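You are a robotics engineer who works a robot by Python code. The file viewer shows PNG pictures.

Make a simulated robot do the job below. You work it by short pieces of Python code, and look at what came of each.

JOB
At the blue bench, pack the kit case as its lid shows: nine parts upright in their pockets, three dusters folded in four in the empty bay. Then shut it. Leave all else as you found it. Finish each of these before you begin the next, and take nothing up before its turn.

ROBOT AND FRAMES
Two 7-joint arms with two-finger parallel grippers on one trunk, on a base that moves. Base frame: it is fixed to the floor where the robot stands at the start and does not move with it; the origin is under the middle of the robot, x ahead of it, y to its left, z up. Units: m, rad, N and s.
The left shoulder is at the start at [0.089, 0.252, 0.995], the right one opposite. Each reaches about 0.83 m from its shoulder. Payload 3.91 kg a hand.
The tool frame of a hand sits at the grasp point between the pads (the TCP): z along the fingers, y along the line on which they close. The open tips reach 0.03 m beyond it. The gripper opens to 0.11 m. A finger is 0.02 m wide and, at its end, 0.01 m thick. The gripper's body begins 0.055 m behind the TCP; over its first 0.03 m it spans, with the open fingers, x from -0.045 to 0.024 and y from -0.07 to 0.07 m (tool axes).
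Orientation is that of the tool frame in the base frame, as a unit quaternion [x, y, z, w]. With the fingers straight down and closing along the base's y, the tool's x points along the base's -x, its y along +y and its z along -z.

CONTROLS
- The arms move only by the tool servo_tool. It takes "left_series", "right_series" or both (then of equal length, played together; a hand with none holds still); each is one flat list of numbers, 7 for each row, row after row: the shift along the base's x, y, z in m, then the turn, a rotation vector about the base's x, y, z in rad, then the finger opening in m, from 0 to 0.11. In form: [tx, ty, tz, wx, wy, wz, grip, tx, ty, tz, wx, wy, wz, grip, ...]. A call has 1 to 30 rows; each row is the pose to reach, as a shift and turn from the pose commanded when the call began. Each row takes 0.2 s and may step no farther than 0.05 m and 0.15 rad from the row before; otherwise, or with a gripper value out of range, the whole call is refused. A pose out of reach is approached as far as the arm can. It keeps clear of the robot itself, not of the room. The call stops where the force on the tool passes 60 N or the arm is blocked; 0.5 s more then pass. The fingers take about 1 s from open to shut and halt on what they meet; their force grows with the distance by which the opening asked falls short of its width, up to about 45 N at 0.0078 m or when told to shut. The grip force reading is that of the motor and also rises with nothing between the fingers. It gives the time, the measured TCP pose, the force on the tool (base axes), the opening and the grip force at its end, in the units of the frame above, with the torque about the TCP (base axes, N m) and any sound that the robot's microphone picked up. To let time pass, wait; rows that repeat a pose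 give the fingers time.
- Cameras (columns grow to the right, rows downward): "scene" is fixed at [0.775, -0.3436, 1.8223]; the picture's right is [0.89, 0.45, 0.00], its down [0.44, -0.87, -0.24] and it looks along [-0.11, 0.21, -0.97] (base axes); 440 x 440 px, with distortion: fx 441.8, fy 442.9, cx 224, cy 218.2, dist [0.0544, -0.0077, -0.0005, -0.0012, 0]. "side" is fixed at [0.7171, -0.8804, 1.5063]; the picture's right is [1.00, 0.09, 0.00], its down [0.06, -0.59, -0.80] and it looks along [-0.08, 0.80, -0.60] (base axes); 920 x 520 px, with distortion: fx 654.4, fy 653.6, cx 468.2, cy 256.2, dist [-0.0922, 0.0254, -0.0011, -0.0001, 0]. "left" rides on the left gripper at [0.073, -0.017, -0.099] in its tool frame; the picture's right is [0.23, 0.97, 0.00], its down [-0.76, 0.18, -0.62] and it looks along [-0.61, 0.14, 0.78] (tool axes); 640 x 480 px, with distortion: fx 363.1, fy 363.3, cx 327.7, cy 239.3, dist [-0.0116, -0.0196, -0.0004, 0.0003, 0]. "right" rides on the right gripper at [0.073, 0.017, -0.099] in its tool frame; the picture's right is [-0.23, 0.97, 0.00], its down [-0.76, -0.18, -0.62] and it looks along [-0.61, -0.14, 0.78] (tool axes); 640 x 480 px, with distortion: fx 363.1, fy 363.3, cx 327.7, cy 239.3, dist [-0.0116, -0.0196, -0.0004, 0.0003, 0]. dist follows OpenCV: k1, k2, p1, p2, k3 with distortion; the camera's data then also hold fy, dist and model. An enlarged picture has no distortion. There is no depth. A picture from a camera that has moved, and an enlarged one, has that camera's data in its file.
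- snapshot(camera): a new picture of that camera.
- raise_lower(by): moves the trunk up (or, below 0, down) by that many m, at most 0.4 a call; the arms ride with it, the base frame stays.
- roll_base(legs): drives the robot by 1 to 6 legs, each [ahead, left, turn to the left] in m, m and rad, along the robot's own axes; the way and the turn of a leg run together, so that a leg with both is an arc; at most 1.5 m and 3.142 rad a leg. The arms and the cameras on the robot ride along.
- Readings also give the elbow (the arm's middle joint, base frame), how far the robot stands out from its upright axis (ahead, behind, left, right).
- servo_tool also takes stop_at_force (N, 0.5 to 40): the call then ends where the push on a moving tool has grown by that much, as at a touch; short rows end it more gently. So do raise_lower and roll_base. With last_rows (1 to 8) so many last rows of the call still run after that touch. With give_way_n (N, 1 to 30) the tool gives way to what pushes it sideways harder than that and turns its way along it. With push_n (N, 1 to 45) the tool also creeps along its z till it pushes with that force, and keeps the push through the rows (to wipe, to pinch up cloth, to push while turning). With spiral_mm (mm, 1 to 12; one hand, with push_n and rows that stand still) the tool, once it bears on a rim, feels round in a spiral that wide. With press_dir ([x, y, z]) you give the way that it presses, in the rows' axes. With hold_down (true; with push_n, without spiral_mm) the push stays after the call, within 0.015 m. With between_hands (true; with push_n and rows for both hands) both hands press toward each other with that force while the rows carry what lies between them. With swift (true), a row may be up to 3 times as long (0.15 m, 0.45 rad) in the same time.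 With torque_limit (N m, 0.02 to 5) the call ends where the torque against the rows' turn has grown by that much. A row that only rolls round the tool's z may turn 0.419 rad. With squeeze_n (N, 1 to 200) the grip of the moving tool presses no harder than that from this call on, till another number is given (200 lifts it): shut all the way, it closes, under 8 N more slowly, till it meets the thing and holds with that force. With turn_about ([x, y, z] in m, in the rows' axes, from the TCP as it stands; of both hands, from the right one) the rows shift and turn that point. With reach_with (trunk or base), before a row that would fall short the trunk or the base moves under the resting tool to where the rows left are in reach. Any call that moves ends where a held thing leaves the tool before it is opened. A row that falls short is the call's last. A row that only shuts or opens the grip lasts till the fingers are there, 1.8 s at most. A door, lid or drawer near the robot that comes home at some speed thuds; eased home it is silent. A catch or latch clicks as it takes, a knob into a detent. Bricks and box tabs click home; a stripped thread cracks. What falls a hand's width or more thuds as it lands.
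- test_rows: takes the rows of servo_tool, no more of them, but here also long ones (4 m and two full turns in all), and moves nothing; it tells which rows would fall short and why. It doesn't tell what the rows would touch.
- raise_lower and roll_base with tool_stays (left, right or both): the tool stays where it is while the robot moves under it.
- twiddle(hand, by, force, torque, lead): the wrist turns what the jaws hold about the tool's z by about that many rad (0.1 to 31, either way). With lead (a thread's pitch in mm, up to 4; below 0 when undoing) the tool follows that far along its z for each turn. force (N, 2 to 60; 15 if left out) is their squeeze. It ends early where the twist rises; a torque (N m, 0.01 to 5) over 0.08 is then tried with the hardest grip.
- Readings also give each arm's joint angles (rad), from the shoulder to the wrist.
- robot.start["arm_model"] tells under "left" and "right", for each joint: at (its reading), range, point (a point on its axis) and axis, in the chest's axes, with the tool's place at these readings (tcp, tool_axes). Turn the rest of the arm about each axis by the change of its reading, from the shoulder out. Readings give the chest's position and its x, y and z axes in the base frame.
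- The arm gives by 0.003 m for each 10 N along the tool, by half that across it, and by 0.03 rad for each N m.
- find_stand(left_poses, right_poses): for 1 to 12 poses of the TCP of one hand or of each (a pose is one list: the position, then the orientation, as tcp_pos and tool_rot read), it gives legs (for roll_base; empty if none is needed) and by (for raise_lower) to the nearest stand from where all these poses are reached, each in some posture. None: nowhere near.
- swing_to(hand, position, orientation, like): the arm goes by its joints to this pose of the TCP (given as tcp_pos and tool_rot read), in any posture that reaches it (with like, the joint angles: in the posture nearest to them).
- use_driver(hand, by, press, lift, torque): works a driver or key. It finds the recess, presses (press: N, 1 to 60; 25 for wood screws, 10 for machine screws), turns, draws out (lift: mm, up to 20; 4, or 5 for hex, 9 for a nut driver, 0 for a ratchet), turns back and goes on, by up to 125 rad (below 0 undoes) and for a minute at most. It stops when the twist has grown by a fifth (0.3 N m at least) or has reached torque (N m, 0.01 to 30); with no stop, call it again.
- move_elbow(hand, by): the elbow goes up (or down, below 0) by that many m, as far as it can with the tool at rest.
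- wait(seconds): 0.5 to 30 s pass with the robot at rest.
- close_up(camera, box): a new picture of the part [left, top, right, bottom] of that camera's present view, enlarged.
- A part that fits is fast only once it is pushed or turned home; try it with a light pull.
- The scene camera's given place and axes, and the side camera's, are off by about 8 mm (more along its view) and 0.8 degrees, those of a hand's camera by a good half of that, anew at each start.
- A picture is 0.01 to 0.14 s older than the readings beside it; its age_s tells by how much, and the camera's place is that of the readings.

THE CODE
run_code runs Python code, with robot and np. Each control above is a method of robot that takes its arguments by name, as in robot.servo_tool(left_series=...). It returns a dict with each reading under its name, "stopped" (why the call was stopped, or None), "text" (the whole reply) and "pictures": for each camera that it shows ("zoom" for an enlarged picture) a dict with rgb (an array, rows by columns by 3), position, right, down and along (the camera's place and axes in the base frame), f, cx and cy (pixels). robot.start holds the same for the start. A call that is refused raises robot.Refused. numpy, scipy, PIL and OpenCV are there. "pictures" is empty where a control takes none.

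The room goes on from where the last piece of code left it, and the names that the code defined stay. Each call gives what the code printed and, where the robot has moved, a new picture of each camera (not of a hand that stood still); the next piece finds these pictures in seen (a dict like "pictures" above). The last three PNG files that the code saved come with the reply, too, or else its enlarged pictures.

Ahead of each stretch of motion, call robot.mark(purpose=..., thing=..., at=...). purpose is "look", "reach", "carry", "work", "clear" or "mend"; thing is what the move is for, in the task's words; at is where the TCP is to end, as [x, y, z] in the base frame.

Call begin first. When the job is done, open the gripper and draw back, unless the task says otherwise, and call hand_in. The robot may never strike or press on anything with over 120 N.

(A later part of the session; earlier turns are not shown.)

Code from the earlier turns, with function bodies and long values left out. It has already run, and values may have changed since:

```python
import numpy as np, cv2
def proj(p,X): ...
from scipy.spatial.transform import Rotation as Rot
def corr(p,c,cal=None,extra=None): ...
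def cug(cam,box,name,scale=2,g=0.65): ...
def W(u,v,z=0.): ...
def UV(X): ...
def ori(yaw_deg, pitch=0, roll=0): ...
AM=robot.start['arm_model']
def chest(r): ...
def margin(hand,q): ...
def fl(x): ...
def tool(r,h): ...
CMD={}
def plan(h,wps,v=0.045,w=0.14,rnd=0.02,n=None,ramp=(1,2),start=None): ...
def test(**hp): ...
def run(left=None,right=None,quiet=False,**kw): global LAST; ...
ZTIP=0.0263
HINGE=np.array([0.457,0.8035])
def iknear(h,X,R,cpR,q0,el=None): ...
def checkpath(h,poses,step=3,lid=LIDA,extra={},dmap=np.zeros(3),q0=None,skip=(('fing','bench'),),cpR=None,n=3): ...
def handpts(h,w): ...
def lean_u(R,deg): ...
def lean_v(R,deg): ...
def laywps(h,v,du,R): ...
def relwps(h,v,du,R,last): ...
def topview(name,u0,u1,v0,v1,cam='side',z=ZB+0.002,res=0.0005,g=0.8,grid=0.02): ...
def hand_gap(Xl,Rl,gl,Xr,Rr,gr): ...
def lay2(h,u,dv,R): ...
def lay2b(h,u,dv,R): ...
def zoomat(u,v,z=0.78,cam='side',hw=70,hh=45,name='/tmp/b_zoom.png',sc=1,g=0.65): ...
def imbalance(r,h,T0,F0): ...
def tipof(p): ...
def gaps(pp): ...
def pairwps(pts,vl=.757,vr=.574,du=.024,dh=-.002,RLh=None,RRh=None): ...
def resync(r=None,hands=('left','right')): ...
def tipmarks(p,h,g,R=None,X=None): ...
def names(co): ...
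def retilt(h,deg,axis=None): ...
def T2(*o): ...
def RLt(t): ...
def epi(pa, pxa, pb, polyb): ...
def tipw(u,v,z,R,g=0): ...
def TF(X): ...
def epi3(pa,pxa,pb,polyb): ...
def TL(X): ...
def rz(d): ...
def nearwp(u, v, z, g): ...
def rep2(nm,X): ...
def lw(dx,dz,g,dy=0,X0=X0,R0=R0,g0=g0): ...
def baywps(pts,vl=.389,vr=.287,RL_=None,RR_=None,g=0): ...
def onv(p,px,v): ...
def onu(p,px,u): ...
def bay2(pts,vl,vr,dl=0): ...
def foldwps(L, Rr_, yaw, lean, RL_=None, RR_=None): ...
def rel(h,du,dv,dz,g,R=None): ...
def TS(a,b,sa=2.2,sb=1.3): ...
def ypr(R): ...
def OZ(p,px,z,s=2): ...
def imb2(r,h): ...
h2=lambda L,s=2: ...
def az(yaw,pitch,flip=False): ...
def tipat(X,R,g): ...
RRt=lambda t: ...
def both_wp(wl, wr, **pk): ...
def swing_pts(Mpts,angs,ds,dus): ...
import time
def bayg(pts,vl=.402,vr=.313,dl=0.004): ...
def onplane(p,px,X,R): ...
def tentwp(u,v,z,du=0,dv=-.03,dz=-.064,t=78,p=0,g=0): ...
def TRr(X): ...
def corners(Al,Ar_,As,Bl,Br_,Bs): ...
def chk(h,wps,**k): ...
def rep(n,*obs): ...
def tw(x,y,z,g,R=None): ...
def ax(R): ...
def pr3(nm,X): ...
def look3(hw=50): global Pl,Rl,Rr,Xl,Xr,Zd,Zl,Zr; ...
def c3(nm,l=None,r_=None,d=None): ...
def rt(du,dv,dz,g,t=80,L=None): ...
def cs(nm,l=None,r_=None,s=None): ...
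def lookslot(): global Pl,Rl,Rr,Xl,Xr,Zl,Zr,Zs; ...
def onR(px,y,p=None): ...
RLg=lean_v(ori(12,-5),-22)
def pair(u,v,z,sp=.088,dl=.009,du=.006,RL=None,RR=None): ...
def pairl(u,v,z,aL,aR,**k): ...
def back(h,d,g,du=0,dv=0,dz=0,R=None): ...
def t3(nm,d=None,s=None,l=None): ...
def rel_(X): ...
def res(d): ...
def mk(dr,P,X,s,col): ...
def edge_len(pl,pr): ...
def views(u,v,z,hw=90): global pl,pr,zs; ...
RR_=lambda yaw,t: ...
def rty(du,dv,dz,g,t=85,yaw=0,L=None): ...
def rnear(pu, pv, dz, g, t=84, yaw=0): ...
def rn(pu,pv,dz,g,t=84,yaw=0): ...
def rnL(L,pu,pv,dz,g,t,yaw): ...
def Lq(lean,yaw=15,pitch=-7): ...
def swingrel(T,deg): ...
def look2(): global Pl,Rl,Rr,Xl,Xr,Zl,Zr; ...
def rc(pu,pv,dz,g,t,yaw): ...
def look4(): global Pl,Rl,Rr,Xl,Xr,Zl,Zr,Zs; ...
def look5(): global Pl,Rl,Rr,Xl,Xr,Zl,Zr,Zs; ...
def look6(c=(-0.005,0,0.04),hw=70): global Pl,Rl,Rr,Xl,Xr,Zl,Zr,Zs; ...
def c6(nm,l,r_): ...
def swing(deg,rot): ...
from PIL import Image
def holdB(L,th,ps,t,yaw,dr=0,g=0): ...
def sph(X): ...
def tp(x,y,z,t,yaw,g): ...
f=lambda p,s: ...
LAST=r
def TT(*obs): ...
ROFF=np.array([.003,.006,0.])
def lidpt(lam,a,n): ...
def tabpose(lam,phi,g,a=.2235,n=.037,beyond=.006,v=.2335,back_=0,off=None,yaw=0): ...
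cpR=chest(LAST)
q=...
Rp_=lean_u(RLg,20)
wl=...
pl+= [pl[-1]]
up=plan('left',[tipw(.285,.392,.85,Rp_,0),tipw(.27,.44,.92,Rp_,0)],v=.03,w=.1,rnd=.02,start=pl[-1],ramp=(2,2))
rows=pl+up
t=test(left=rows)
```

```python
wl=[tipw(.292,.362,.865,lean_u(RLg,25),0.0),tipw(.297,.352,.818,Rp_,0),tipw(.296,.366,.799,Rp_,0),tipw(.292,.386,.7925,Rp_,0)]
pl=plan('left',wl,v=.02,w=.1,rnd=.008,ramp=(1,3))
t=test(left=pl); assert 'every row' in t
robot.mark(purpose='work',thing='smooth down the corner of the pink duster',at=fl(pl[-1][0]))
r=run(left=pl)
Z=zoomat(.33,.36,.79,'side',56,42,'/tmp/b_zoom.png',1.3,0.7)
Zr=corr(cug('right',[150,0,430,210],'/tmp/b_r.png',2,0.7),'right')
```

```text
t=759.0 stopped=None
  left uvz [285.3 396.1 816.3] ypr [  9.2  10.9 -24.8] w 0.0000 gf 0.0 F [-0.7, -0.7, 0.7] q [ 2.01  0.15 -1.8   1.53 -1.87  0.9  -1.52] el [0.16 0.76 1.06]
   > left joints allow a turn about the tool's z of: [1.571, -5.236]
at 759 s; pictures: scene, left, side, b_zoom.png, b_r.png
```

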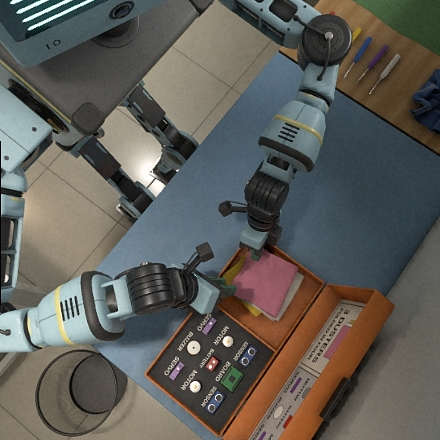

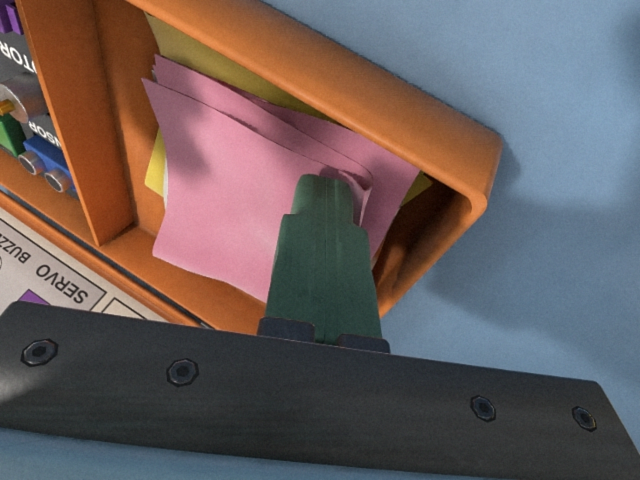

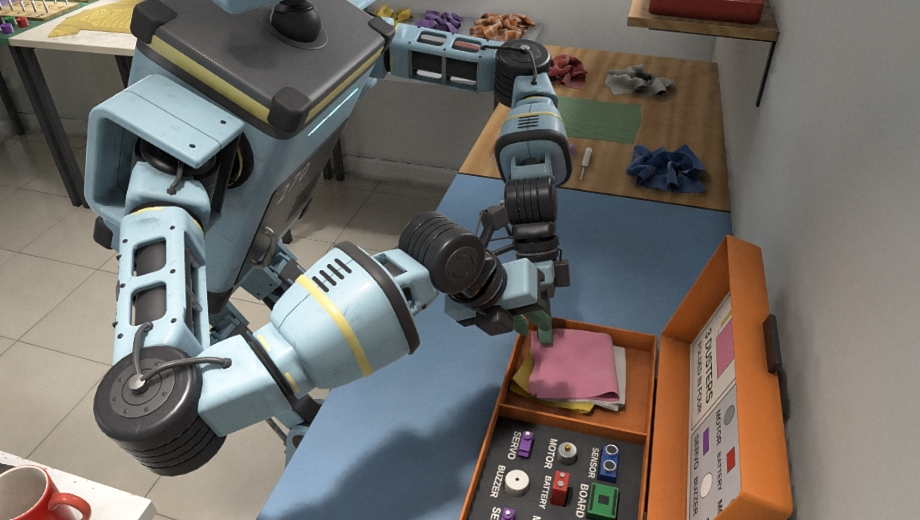

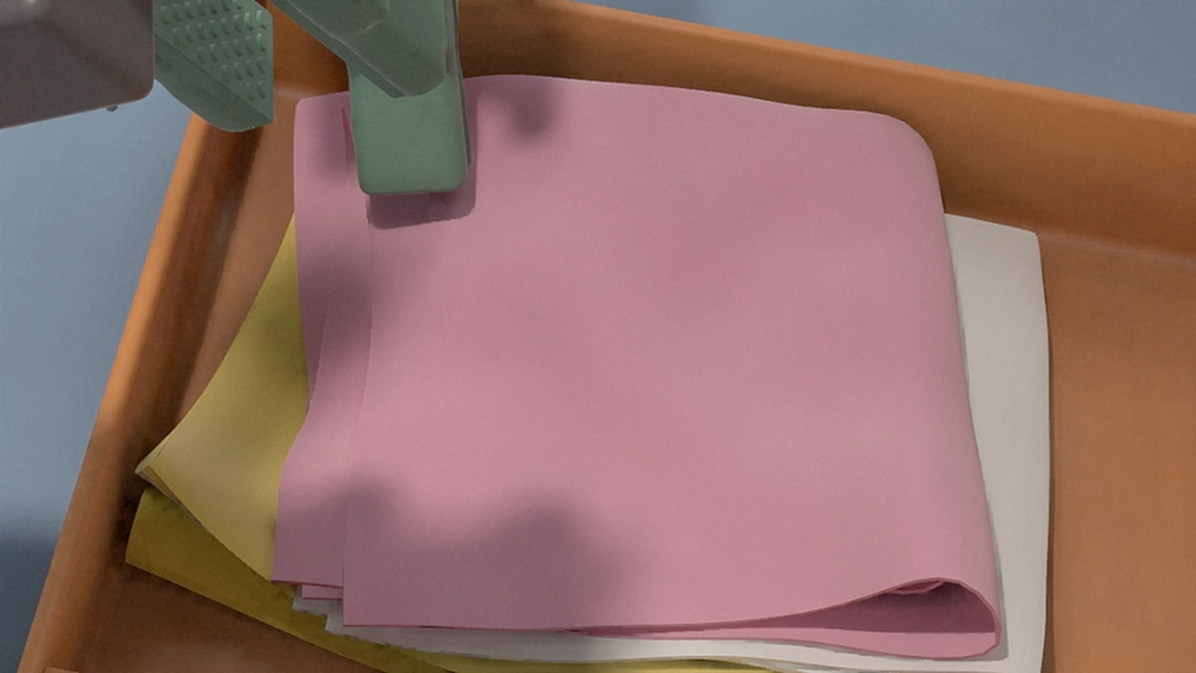

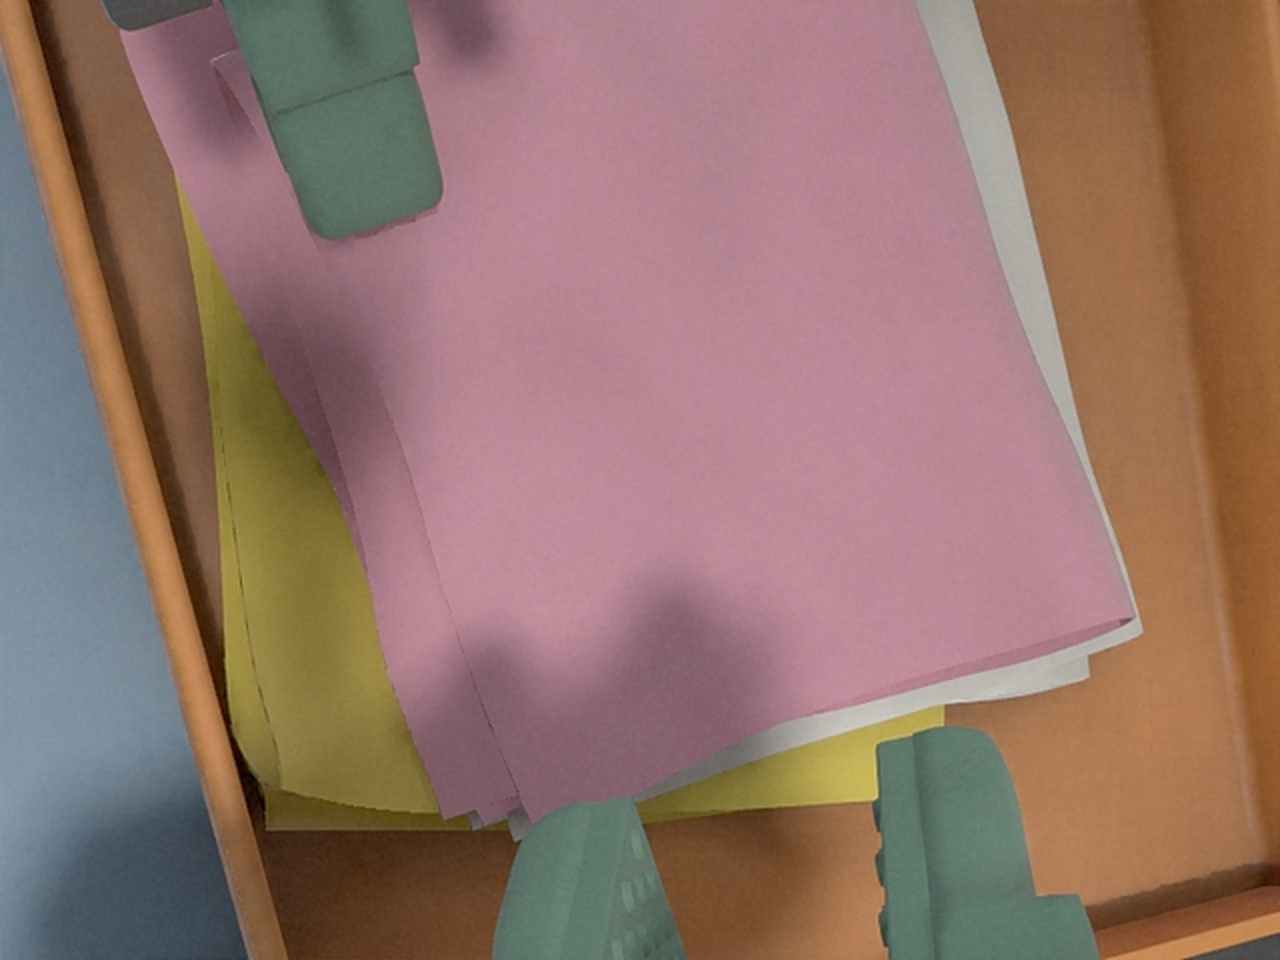

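```python
p1=[list(tipw(.290,.392,.7905,Rp_,0)),list(tipw(.288,.398,.7895,Rp_,0)),list(tipw(.288,.399,.7895,Rp_,0))]
up=plan('left',[tipw(.284,.403,.85,Rp_,0),tipw(.25,.48,.93,lean_u(RLg,15),.05),tipw(.19,.60,.97,lean_v(ori(8,8),-10),.08)],v=.035,w=.1,rnd=.03,start=p1[-1],ramp=(3,3))
t=test(left=p1+up); print(len(up),t); assert 'every row' in t
checkpath('left',up,step=4)
r=run(left=p1)
robot.mark(purpose='clear',thing='pink duster',at=fl(up[-1][0]))
r=run(left=up); time.sleep(1)
Z=zoomat(.35,.34,.79,'side',62,48,'/tmp/b_zoom.png',1.3,0.7)
Zs=zoomat(.35,.35,.79,'scene',48,48,'/tmp/c_s.png',2,0.7)
```

```text
12 every row is in reach
0 [281. 410. 822.] e0.000 m0.59 el [0.16 0.77 1.07] [('fing-case', 15), ('body-case', 57), ('body-bench', 79)]
4 [260. 455. 917.] e0.000 m0.72 el [0.15 0.83 1.12] [('fing-case', 84), ('elbow-shelf', 121), ('upper-shelf', 126)]
8 [211. 557. 978.] e0.000 m0.46 el [0.11 0.91 1.17] [('elbow-shelf', 142), ('fore-shelf', 146), ('upper-shelf', 158)]
11 [186. 604. 996.] e0.000 m0.36 el [0.09 0.93 1.18] [('fore-shelf', 158), ('elbow-shelf', 158), ('upper-shelf', 182)]
t=759.9 stopped=None
  left uvz [281.5 409.7 812.9] ypr [  9.3  10.4 -25.1] w 0.0000 gf 0.1 F [-0.5, -0.5, 0.6] q [ 2.    0.19 -1.8   1.58 -1.88  0.89 -1.51] el [0.16 0.77 1.06]
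   > left joints allow a turn about the tool's z of: [1.571, -5.236]
t=762.9 stopped=None
  left uvz [185.4 603.8 996.2] ypr [ 9.3  6.6 -9.9] w 0.0808 gf 0.1 F [0.0, -0.3, -0.3] q [ 2.43  0.71 -1.65  2.16 -1.41  1.38 -1.54] el [0.09 0.93 1.18]
   > left joints allow a turn about the tool's z of: [1.396, -4.712]
at 763 s; pictures: scene, left, side, b_zoom.png, c_s.png
```

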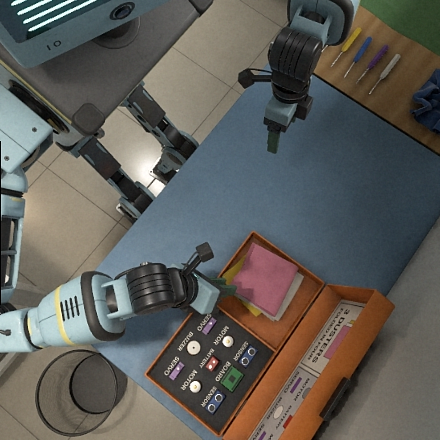

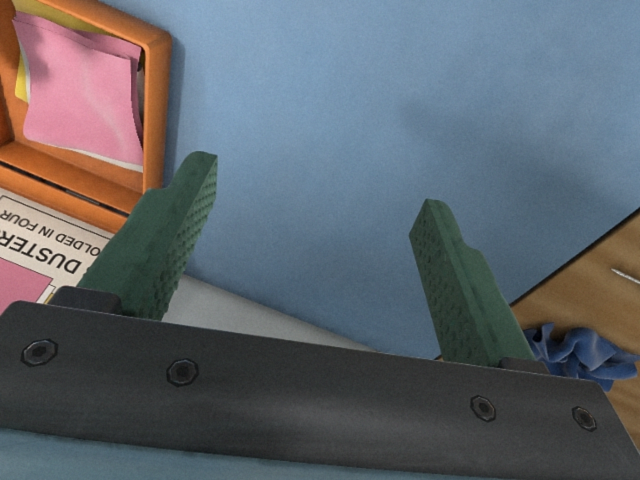

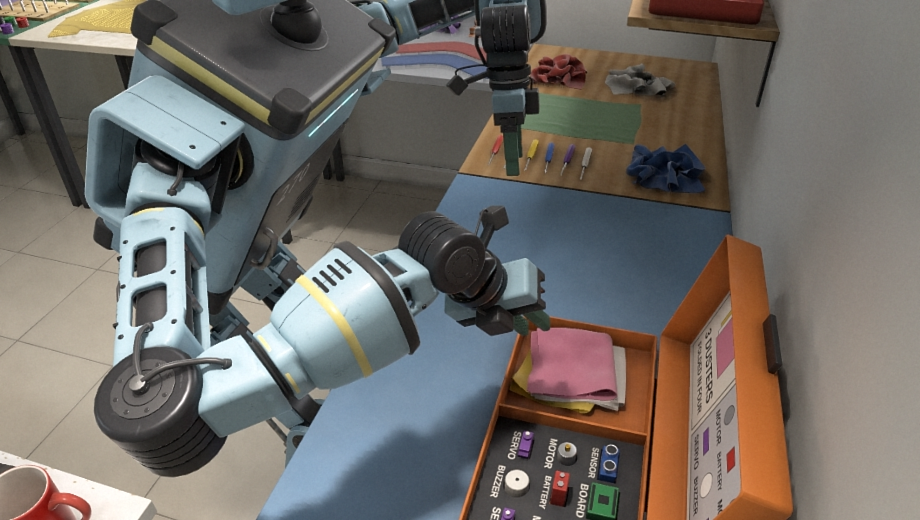

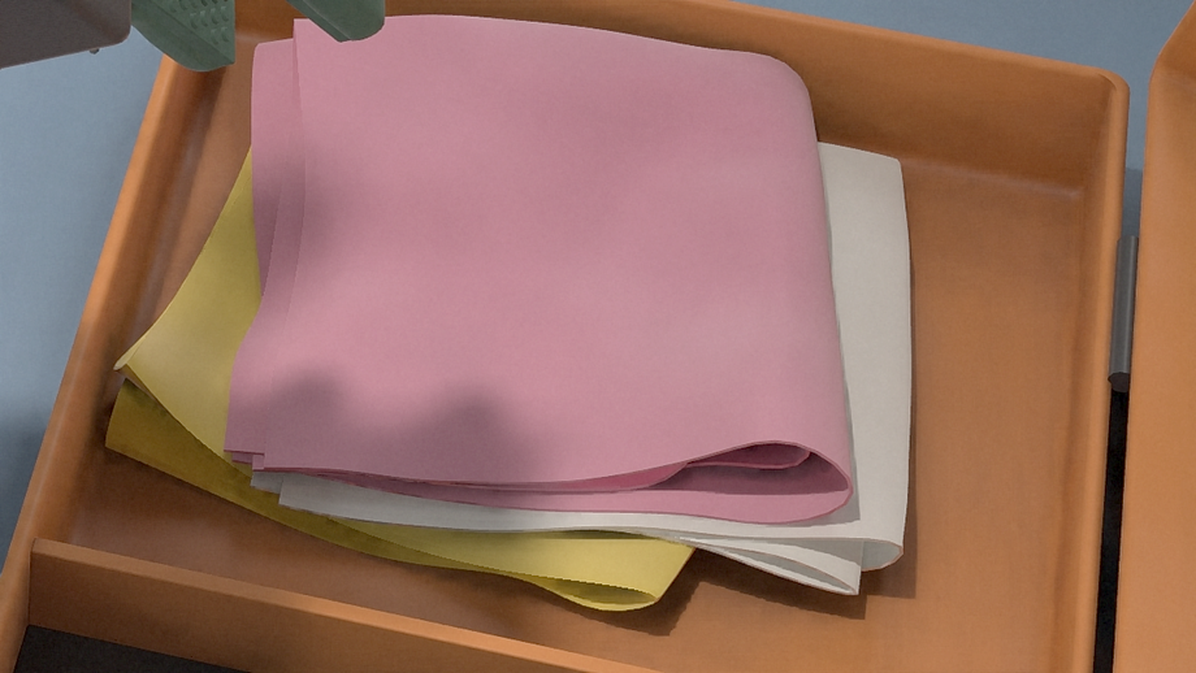

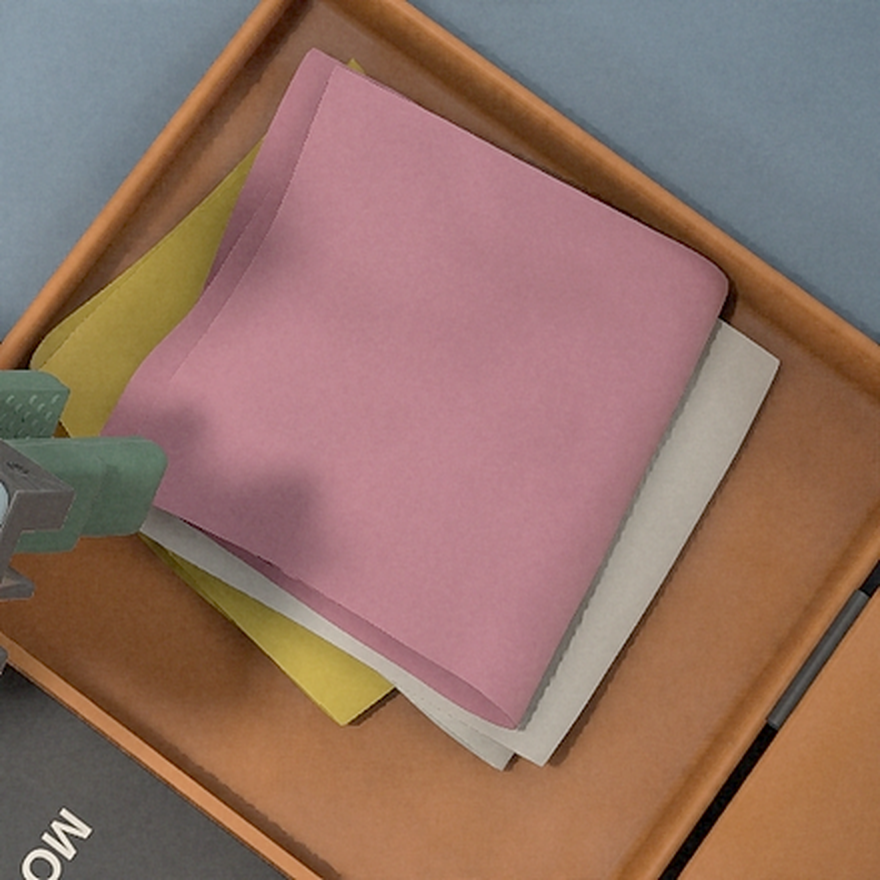

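```python
PHI=35
pre=tabpose(106,PHI,.105,back_=.035)
mid=[W(.40,.245,1.06),Rot.from_rotvec(.6*(pre[1]*CMD['right'][1].inv()).as_rotvec())*CMD['right'][1],.08]
pr_=plan('right',[mid,tabpose(106,PHI,.105,back_=.07),pre],v=.04,w=.14,rnd=.03,ramp=(2,3))
print(len(pr_)); t=test(right=pr_); print(t); assert 'every row' in t
checkpath('right',pr_,step=3)
robot.mark(purpose='reach',thing='tab of the lid',at=fl(tabpose(106,PHI,.105)[0]))
r=run(right=pr_); time.sleep(.5)
Zc=zoomat(.35,.14,.80,'scene',55,55,'/tmp/c_s.png',2,0.7)
```

```text
15
every row is in reach
0 [286. 268. 950.] e0.000 m0.45 el [ 0.01 -0.04  1.03] [('fing-case', 115), ('body-case', 159), ('fing-lid', 189)]
3 [332. 259. 995.] e0.000 m0.63 el [ 0.05 -0.01  1.06] [('fing-lid', 141), ('fing-case', 153), ('body-lid', 165)]
6 [ 382.  249. 1043.] e0.000 m0.49 el [0.09 0.02 1.09] [('fing-lid', 96), ('body-lid', 157), ('fing-wall', 165)]
9 [ 441.  243. 1069.] e0.000 m0.50 el [0.11 0.06 1.12] [('fing-lid', 69), ('fing-wall', 112), ('body-wall', 134)]
12 [ 504.  240. 1077.] e0.000 m0.42 el [0.14 0.11 1.13] [('fing-lid', 44), ('fing-wall', 62), ('body-wall', 82)]
14 [ 525.  239. 1053.] e0.000 m0.36 el [0.14 0.12 1.13] [('fing-lid', 18), ('fing-wall', 41), ('body-wall', 60)]
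t=766.3 stopped=None
  right uvz [ 524.7  238.4 1053.6] ypr [ 0.1 35.   0.1] w 0.1043 gf 0.1 F [-1.4, -0.5, 0.6] q [ 2.17  0.43 -1.3   0.95 -1.99  1.32 -2.64] el [0.14 0.12 1.13]
   > right joints allow a turn about the tool's z of: [5.934, -0.349]
at 766 s; pictures: scene, right, side, c_s.png
```

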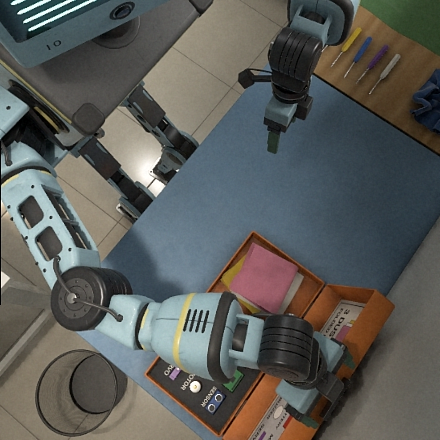

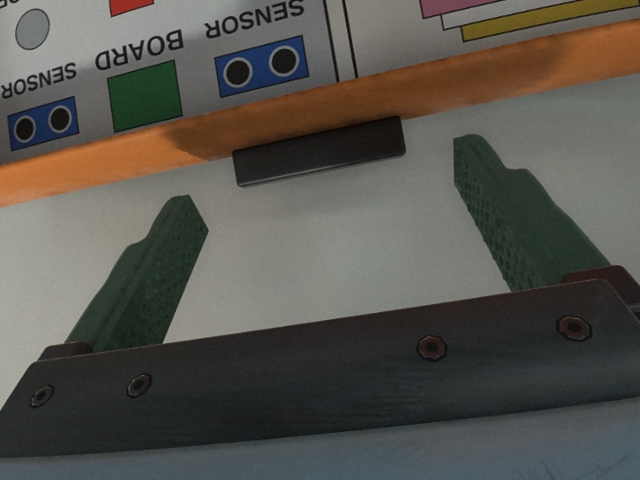

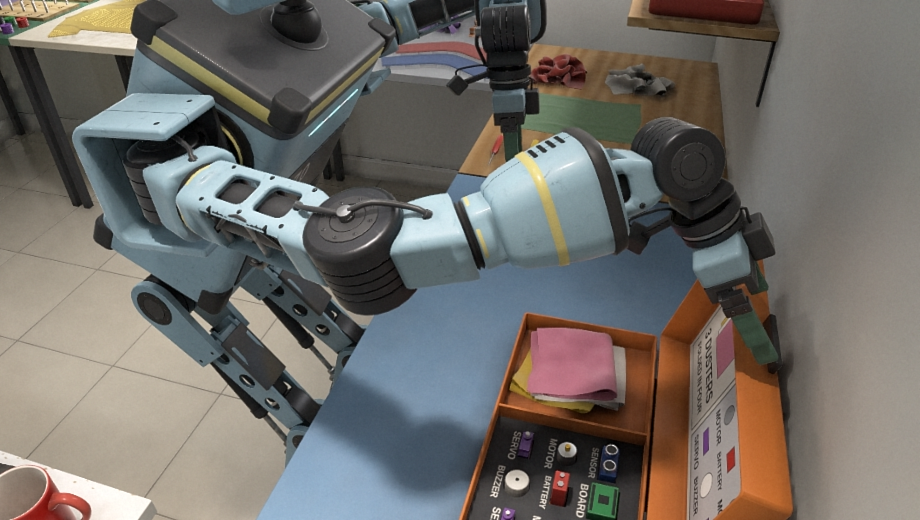

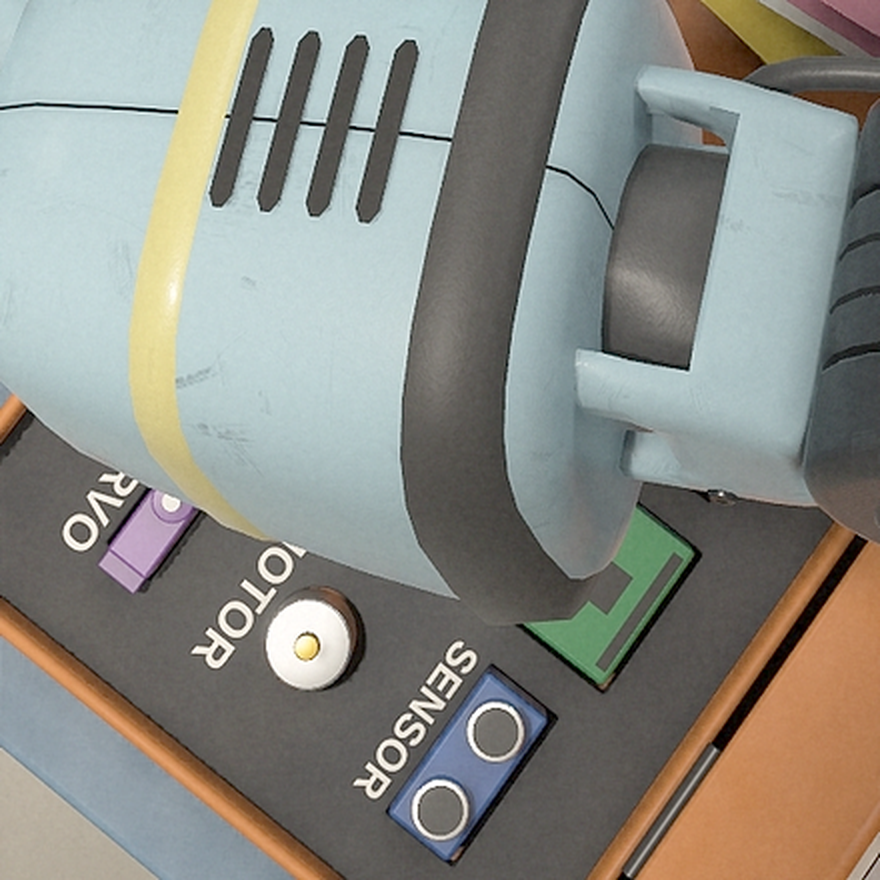

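```python
Xr,Rr=tool(LAST,'right')
Zr=corr(cug('right',[150,40,510,310],'/tmp/b_r.png',2,0.55),'right')
Z=corr(cug('side',[715,290,815,390],'/tmp/b_zoom.png',1.6,0.6),'side')
Zs=corr(cug('scene',[285,350,375,440],'/tmp/c_s.png',2,0.6),'scene')
for nm,P in (('tab near top',(.5525,.1942,1.0134)),('tab far top',(.552,.272,1.0133))):
    print(nm,np.round(proj(Zr,[W(*P)])[0]*2),np.round(proj(Z,[W(*P)])[0]*1.6),np.round(proj(Zs,[W(*P)])[0]*2))
for sx in (1,-1):
    for sy in (1,-1):
        P=Xr+Rr.apply([.01*sx,.0522*sy,ZTIP]); print(sx,sy,np.round(UV(P)*1000,1),np.round(proj(Zr,[P])[0]*2),np.round(proj(Z,[P])[0]*1.6),np.round(proj(Zs,[P])[0]*2))
```

```text
tab near top [289. 508.] [833. 603.] [368. 667.]
tab far top [879. 381.] [773. 202.] [611. 289.]
1 1 [ 531.5  290.7 1026.4] [1084.  353.] [632.  19.] [592. 132.]
1 -1 [ 531.8  186.3 1026.3] [149. 549.] [692. 543.] [258. 642.]
-1 1 [ 547.9  290.7 1037.9] [1086.  519.] [779. -24.] [688. 196.]
-1 -1 [ 548.2  186.3 1037.8] [223. 683.] [859. 504.] [352. 717.]
at 766 s; pictures: b_r.png, b_zoom.png, c_s.png
```

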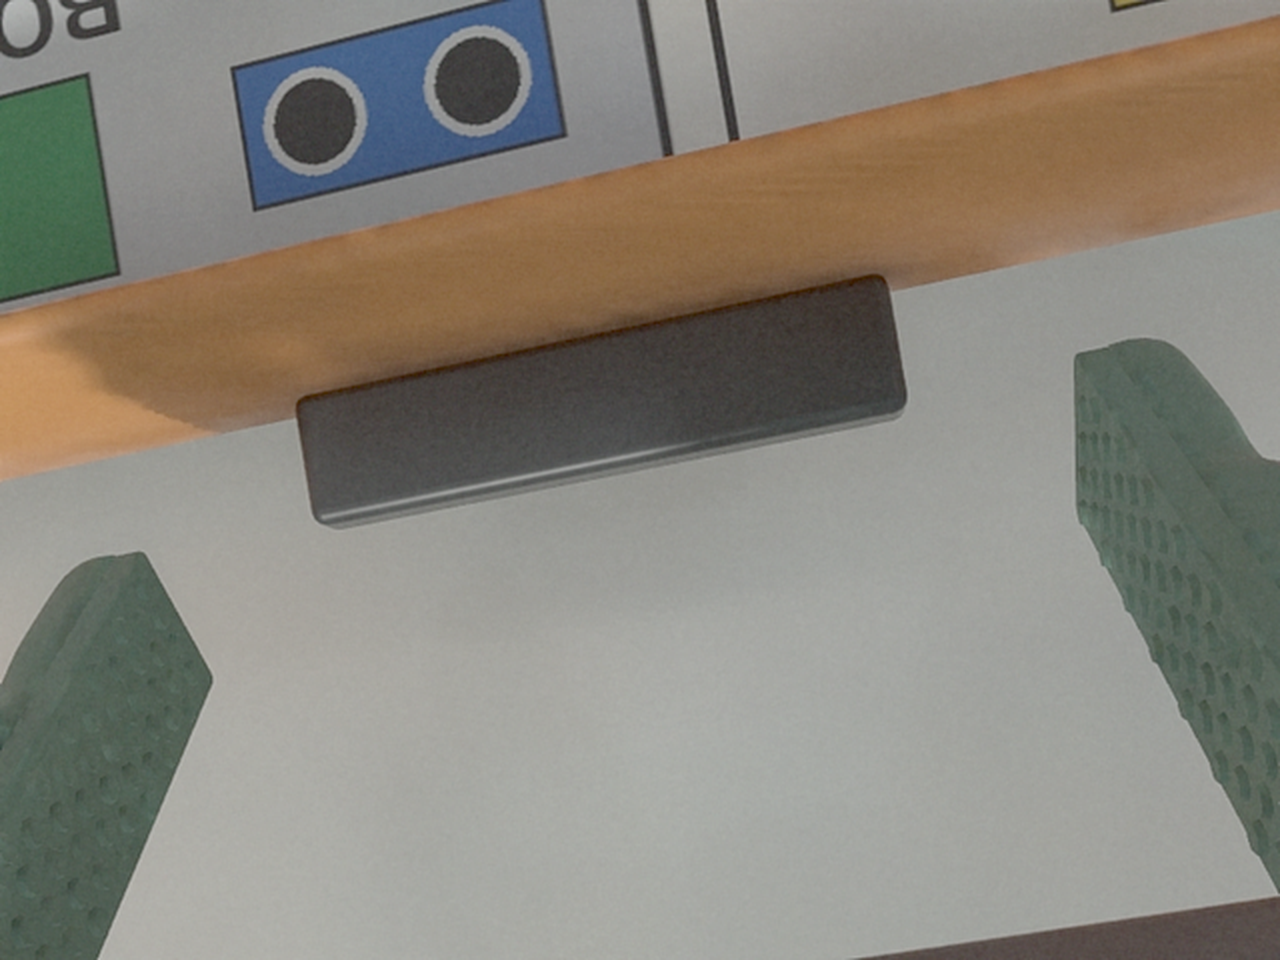

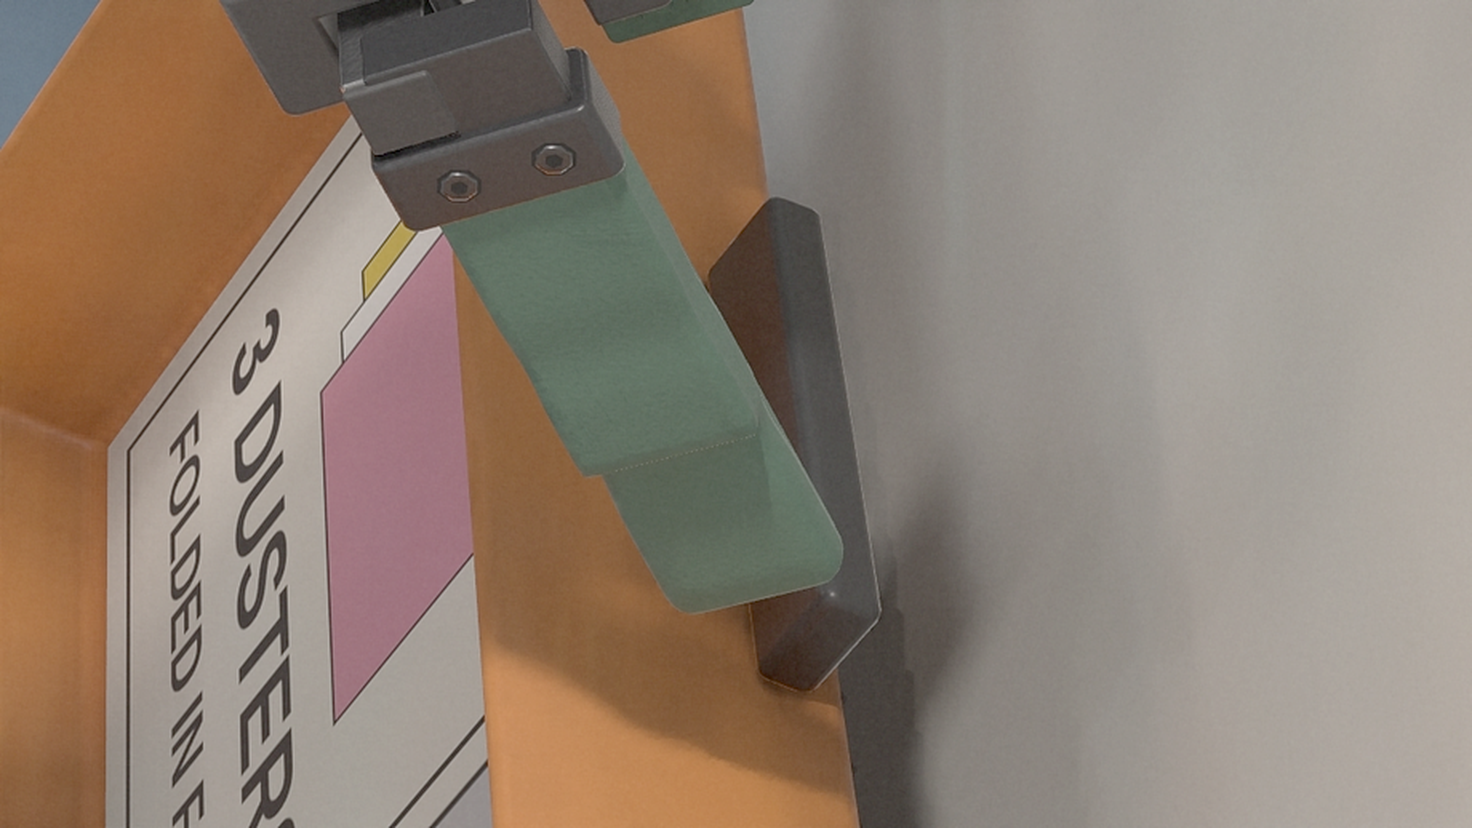

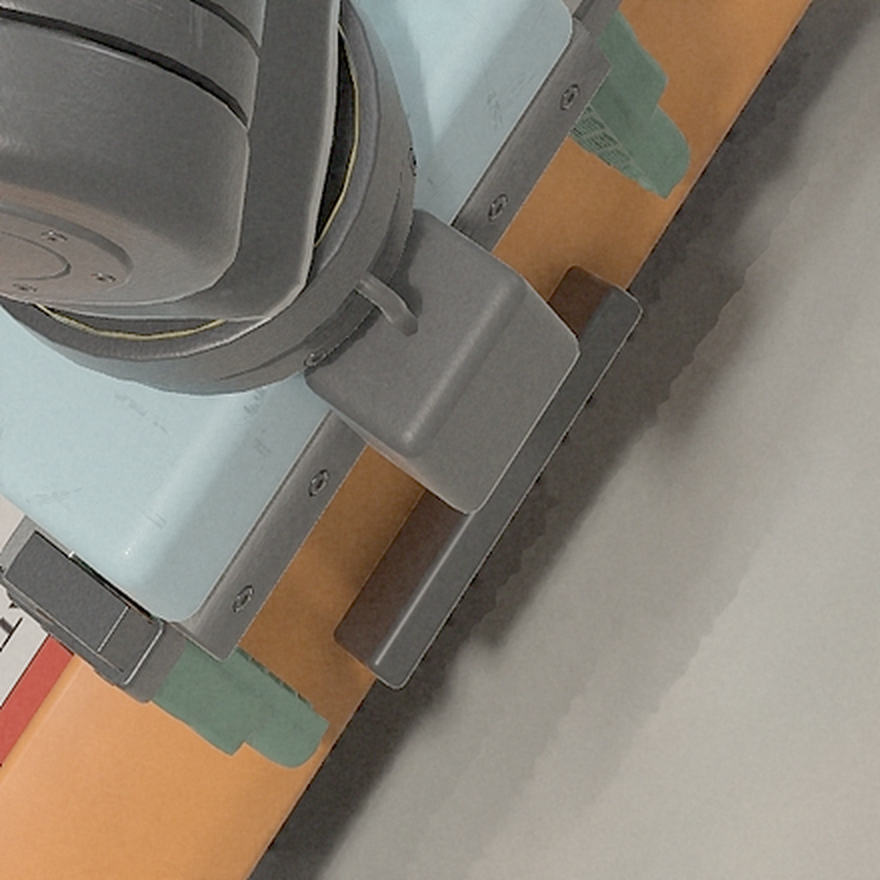

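```python
Zh=zoomat(.457,.36,.803,'side',30,24,'/tmp/b_zoom.png',1,0.7)
Zg=zoomat(.457,.36,.803,'scene',16,16,'/tmp/c_s.png',2,0.7)
for P in ((.457,.342,.8035),(.457,.382,.8035)): print(np.round(proj(Zh,[W(*P)])[0]),np.round(proj(Zg,[W(*P)])[0]*2))
```

```text
[452. 350.] [318. 616.]
[466. 141.] [591. 224.]
at 766 s; pictures: b_zoom.png, c_s.png
```

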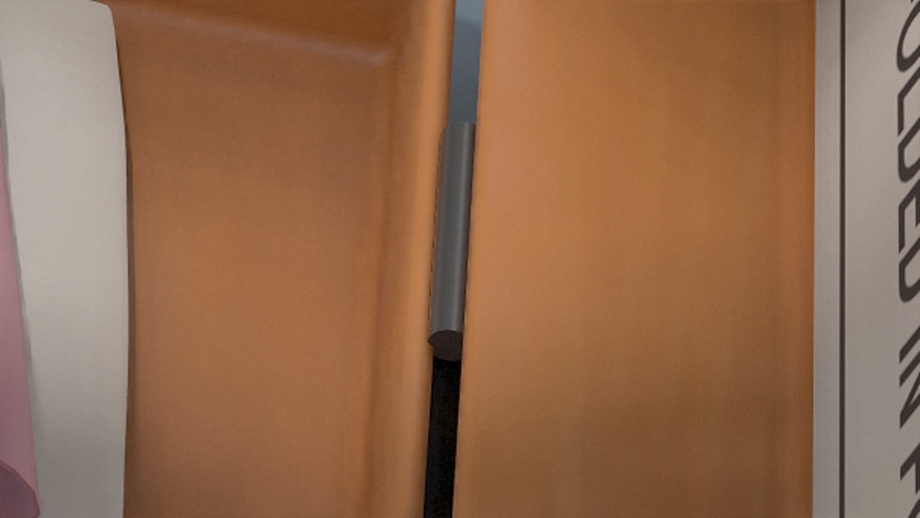

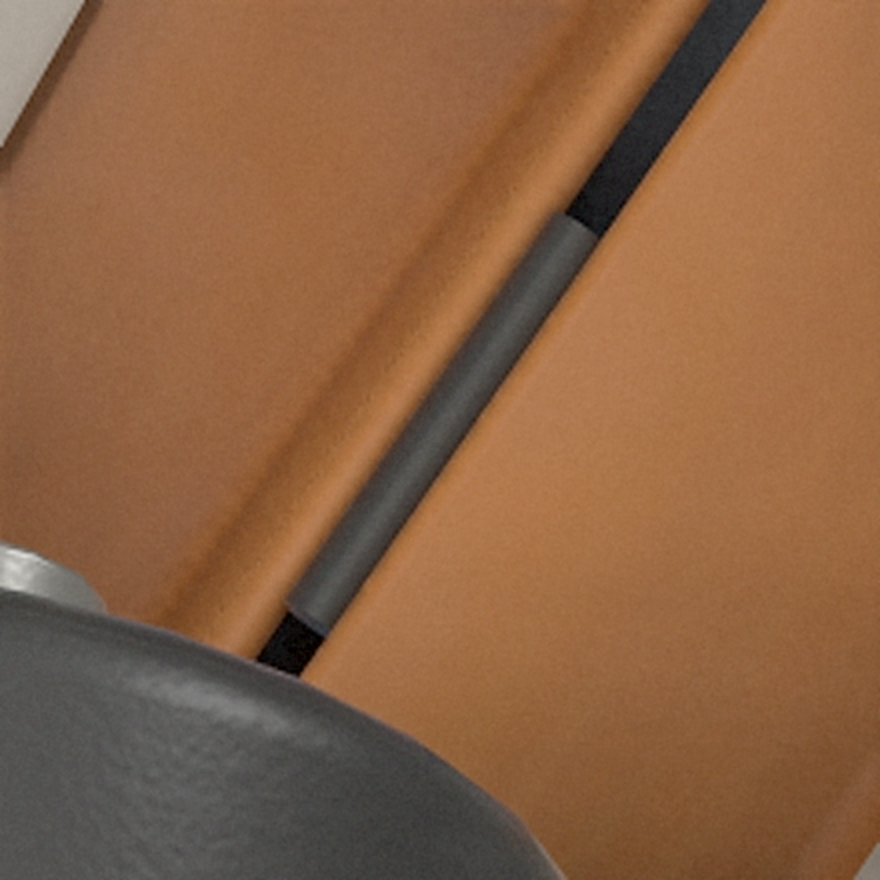

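```python
print('pin',TT((Zh,(447,345)),(Zg,f((307,621),2))))
Za=zoomat(.535,.436,.995,'side',30,24,'/tmp/b_zoom.png',1,0.7)
Zb=zoomat(.535,.436,.995,'scene',22,22,'/tmp/c_s.png',2,0.7)
Zd=zoomat(.25,.43,.80,'side',20,14,'/tmp/d1.png',1,0.7)
Ze=zoomat(.25,.43,.80,'scene',12,12,'/tmp/d2.png',1,0.7)
a=Image.open('/tmp/d1.png'); b=Image.open('/tmp/d2.png'); c=Image.new('RGB',(a.width+b.width,max(a.height,b.height))); c.paste(a,(0,0)); c.paste(b,(a.width,0)); c.save('/tmp/e.png')
import os; os.remove('/tmp/d1.png'); os.remove('/tmp/d2.png')
```

```text
pin (array([456.2, 340.9, 805.4]), [0.0001, 0.0001])
at 766 s; pictures: b_zoom.png, c_s.png, e.png
```

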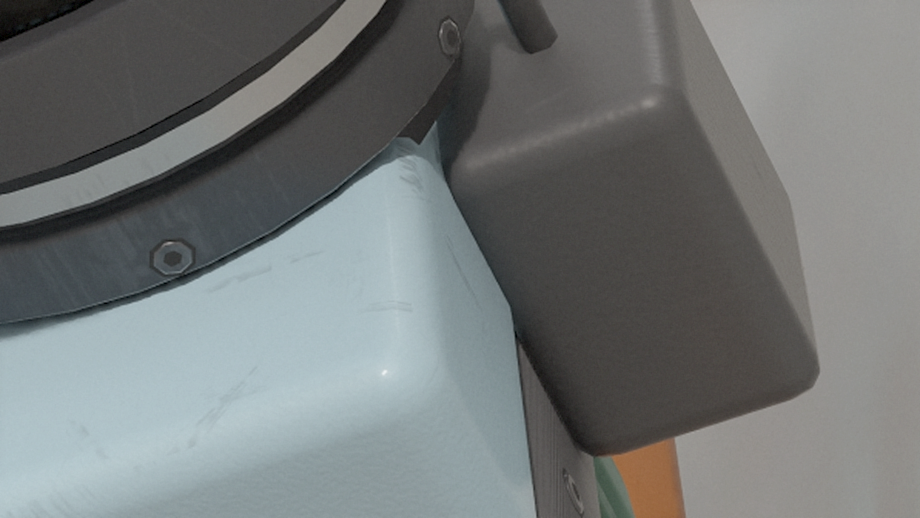

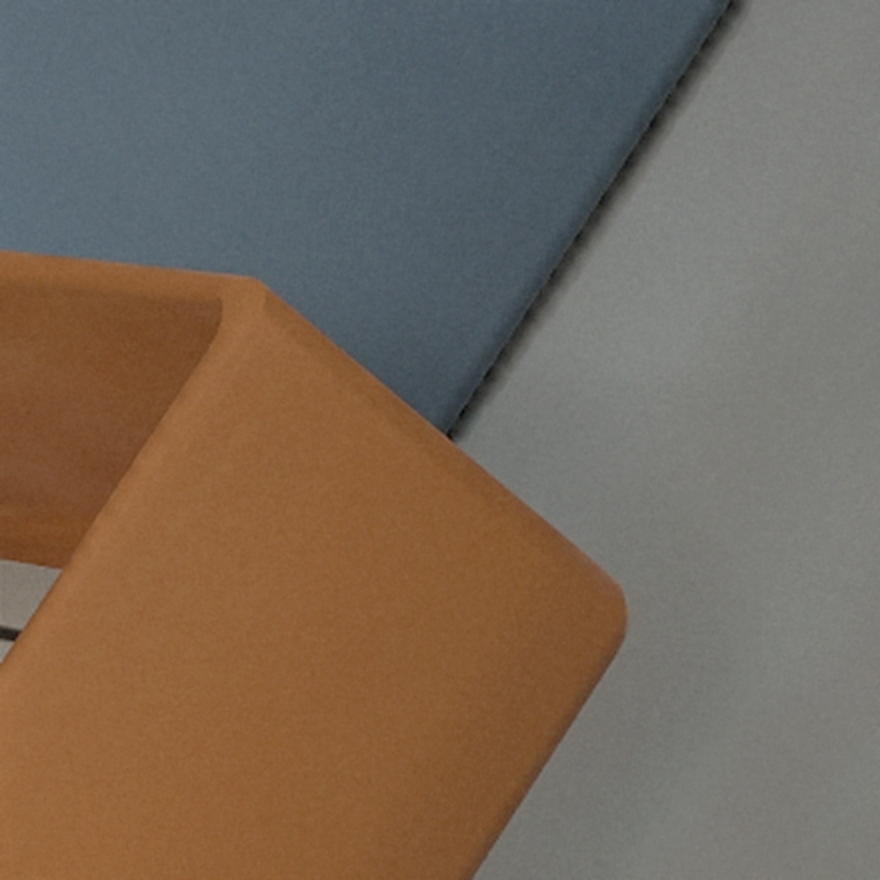

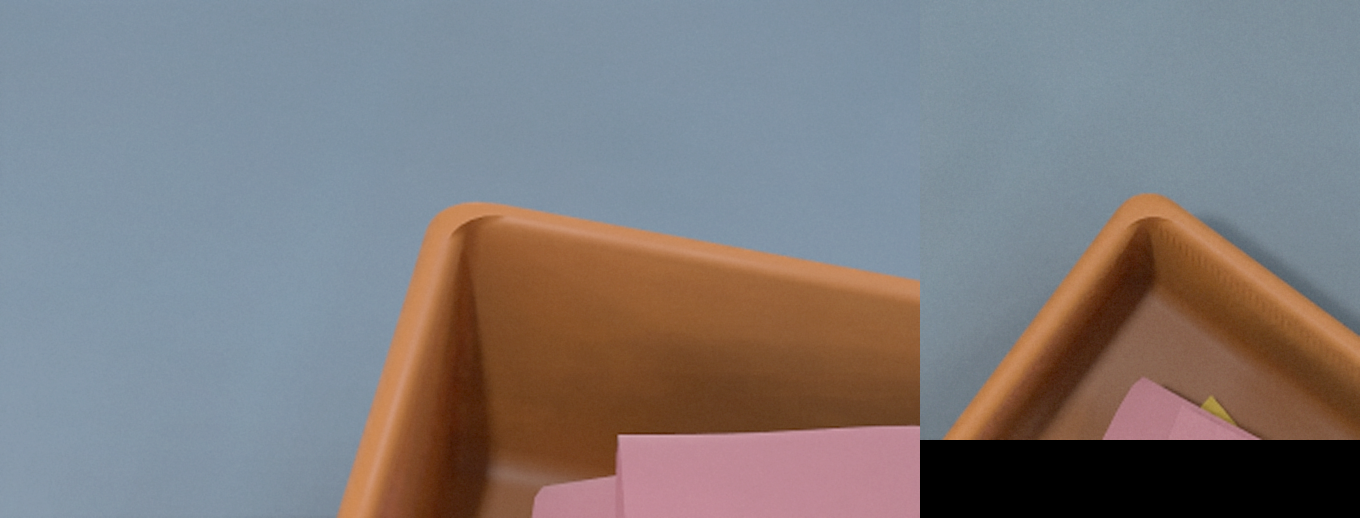

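```python
HH=np.array([.4565,.805]); PV=np.array([.5548,1.0101]); dP=PV-HH; RP=np.linalg.norm(dP); TH0=np.degrees(np.arctan2(dP[1],-dP[0])); print(RP,TH0)
O0=np.array([.003,.004,.002]); O1=np.array([.003,.0055,.0005]); COR=np.zeros(3)
def arc(lam,g=0,dr=0,back_=0,phi=None):
    th=np.radians(TH0-106+lam); p=HH+(RP+dr)*np.array([-np.cos(th),np.sin(th)]); s=np.clip((106-lam)/106,0,1); off=O0*(1-s)+O1*s+COR
    R=ori(0,PHI if phi is None else phi)
    return [W(p[0]+off[0],.2335+off[1],p[1]+off[2])-R.apply([0,0,ZTIP-.005+back_]),R,g]
rows=[arc(106,.102,back_=.028),arc(106,.098,back_=.018),arc(106,.096,back_=.009),arc(106,.094,back_=.003),arc(106,.092,back_=0)]
t=test(right=rows); assert 'every row' in t
r=run(right=rows)
Z=corr(cug('side',[715,300,815,400],'/tmp/b_zoom.png',1.3,0.6),'side')
Zr=corr(cug('right',[150,60,510,330],'/tmp/b_r.png',2,0.55),'right')
```

```text
0.2274398821666947 115.60739380612272
t=767.9 stopped=None
  right uvz [ 544.9  237.8 1029.5] ypr [ 0.1 34.9  0.2] w 0.0914 gf 0.1 F [-1.2, -0.2, 0.4] q [ 2.14  0.36 -1.3   0.8  -1.99  1.24 -2.71] el [0.15 0.14 1.12]
   > right joints allow a turn about the tool's z of: [5.934, -0.175]
at 768 s; pictures: scene, right, side, b_zoom.png, b_r.png
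```

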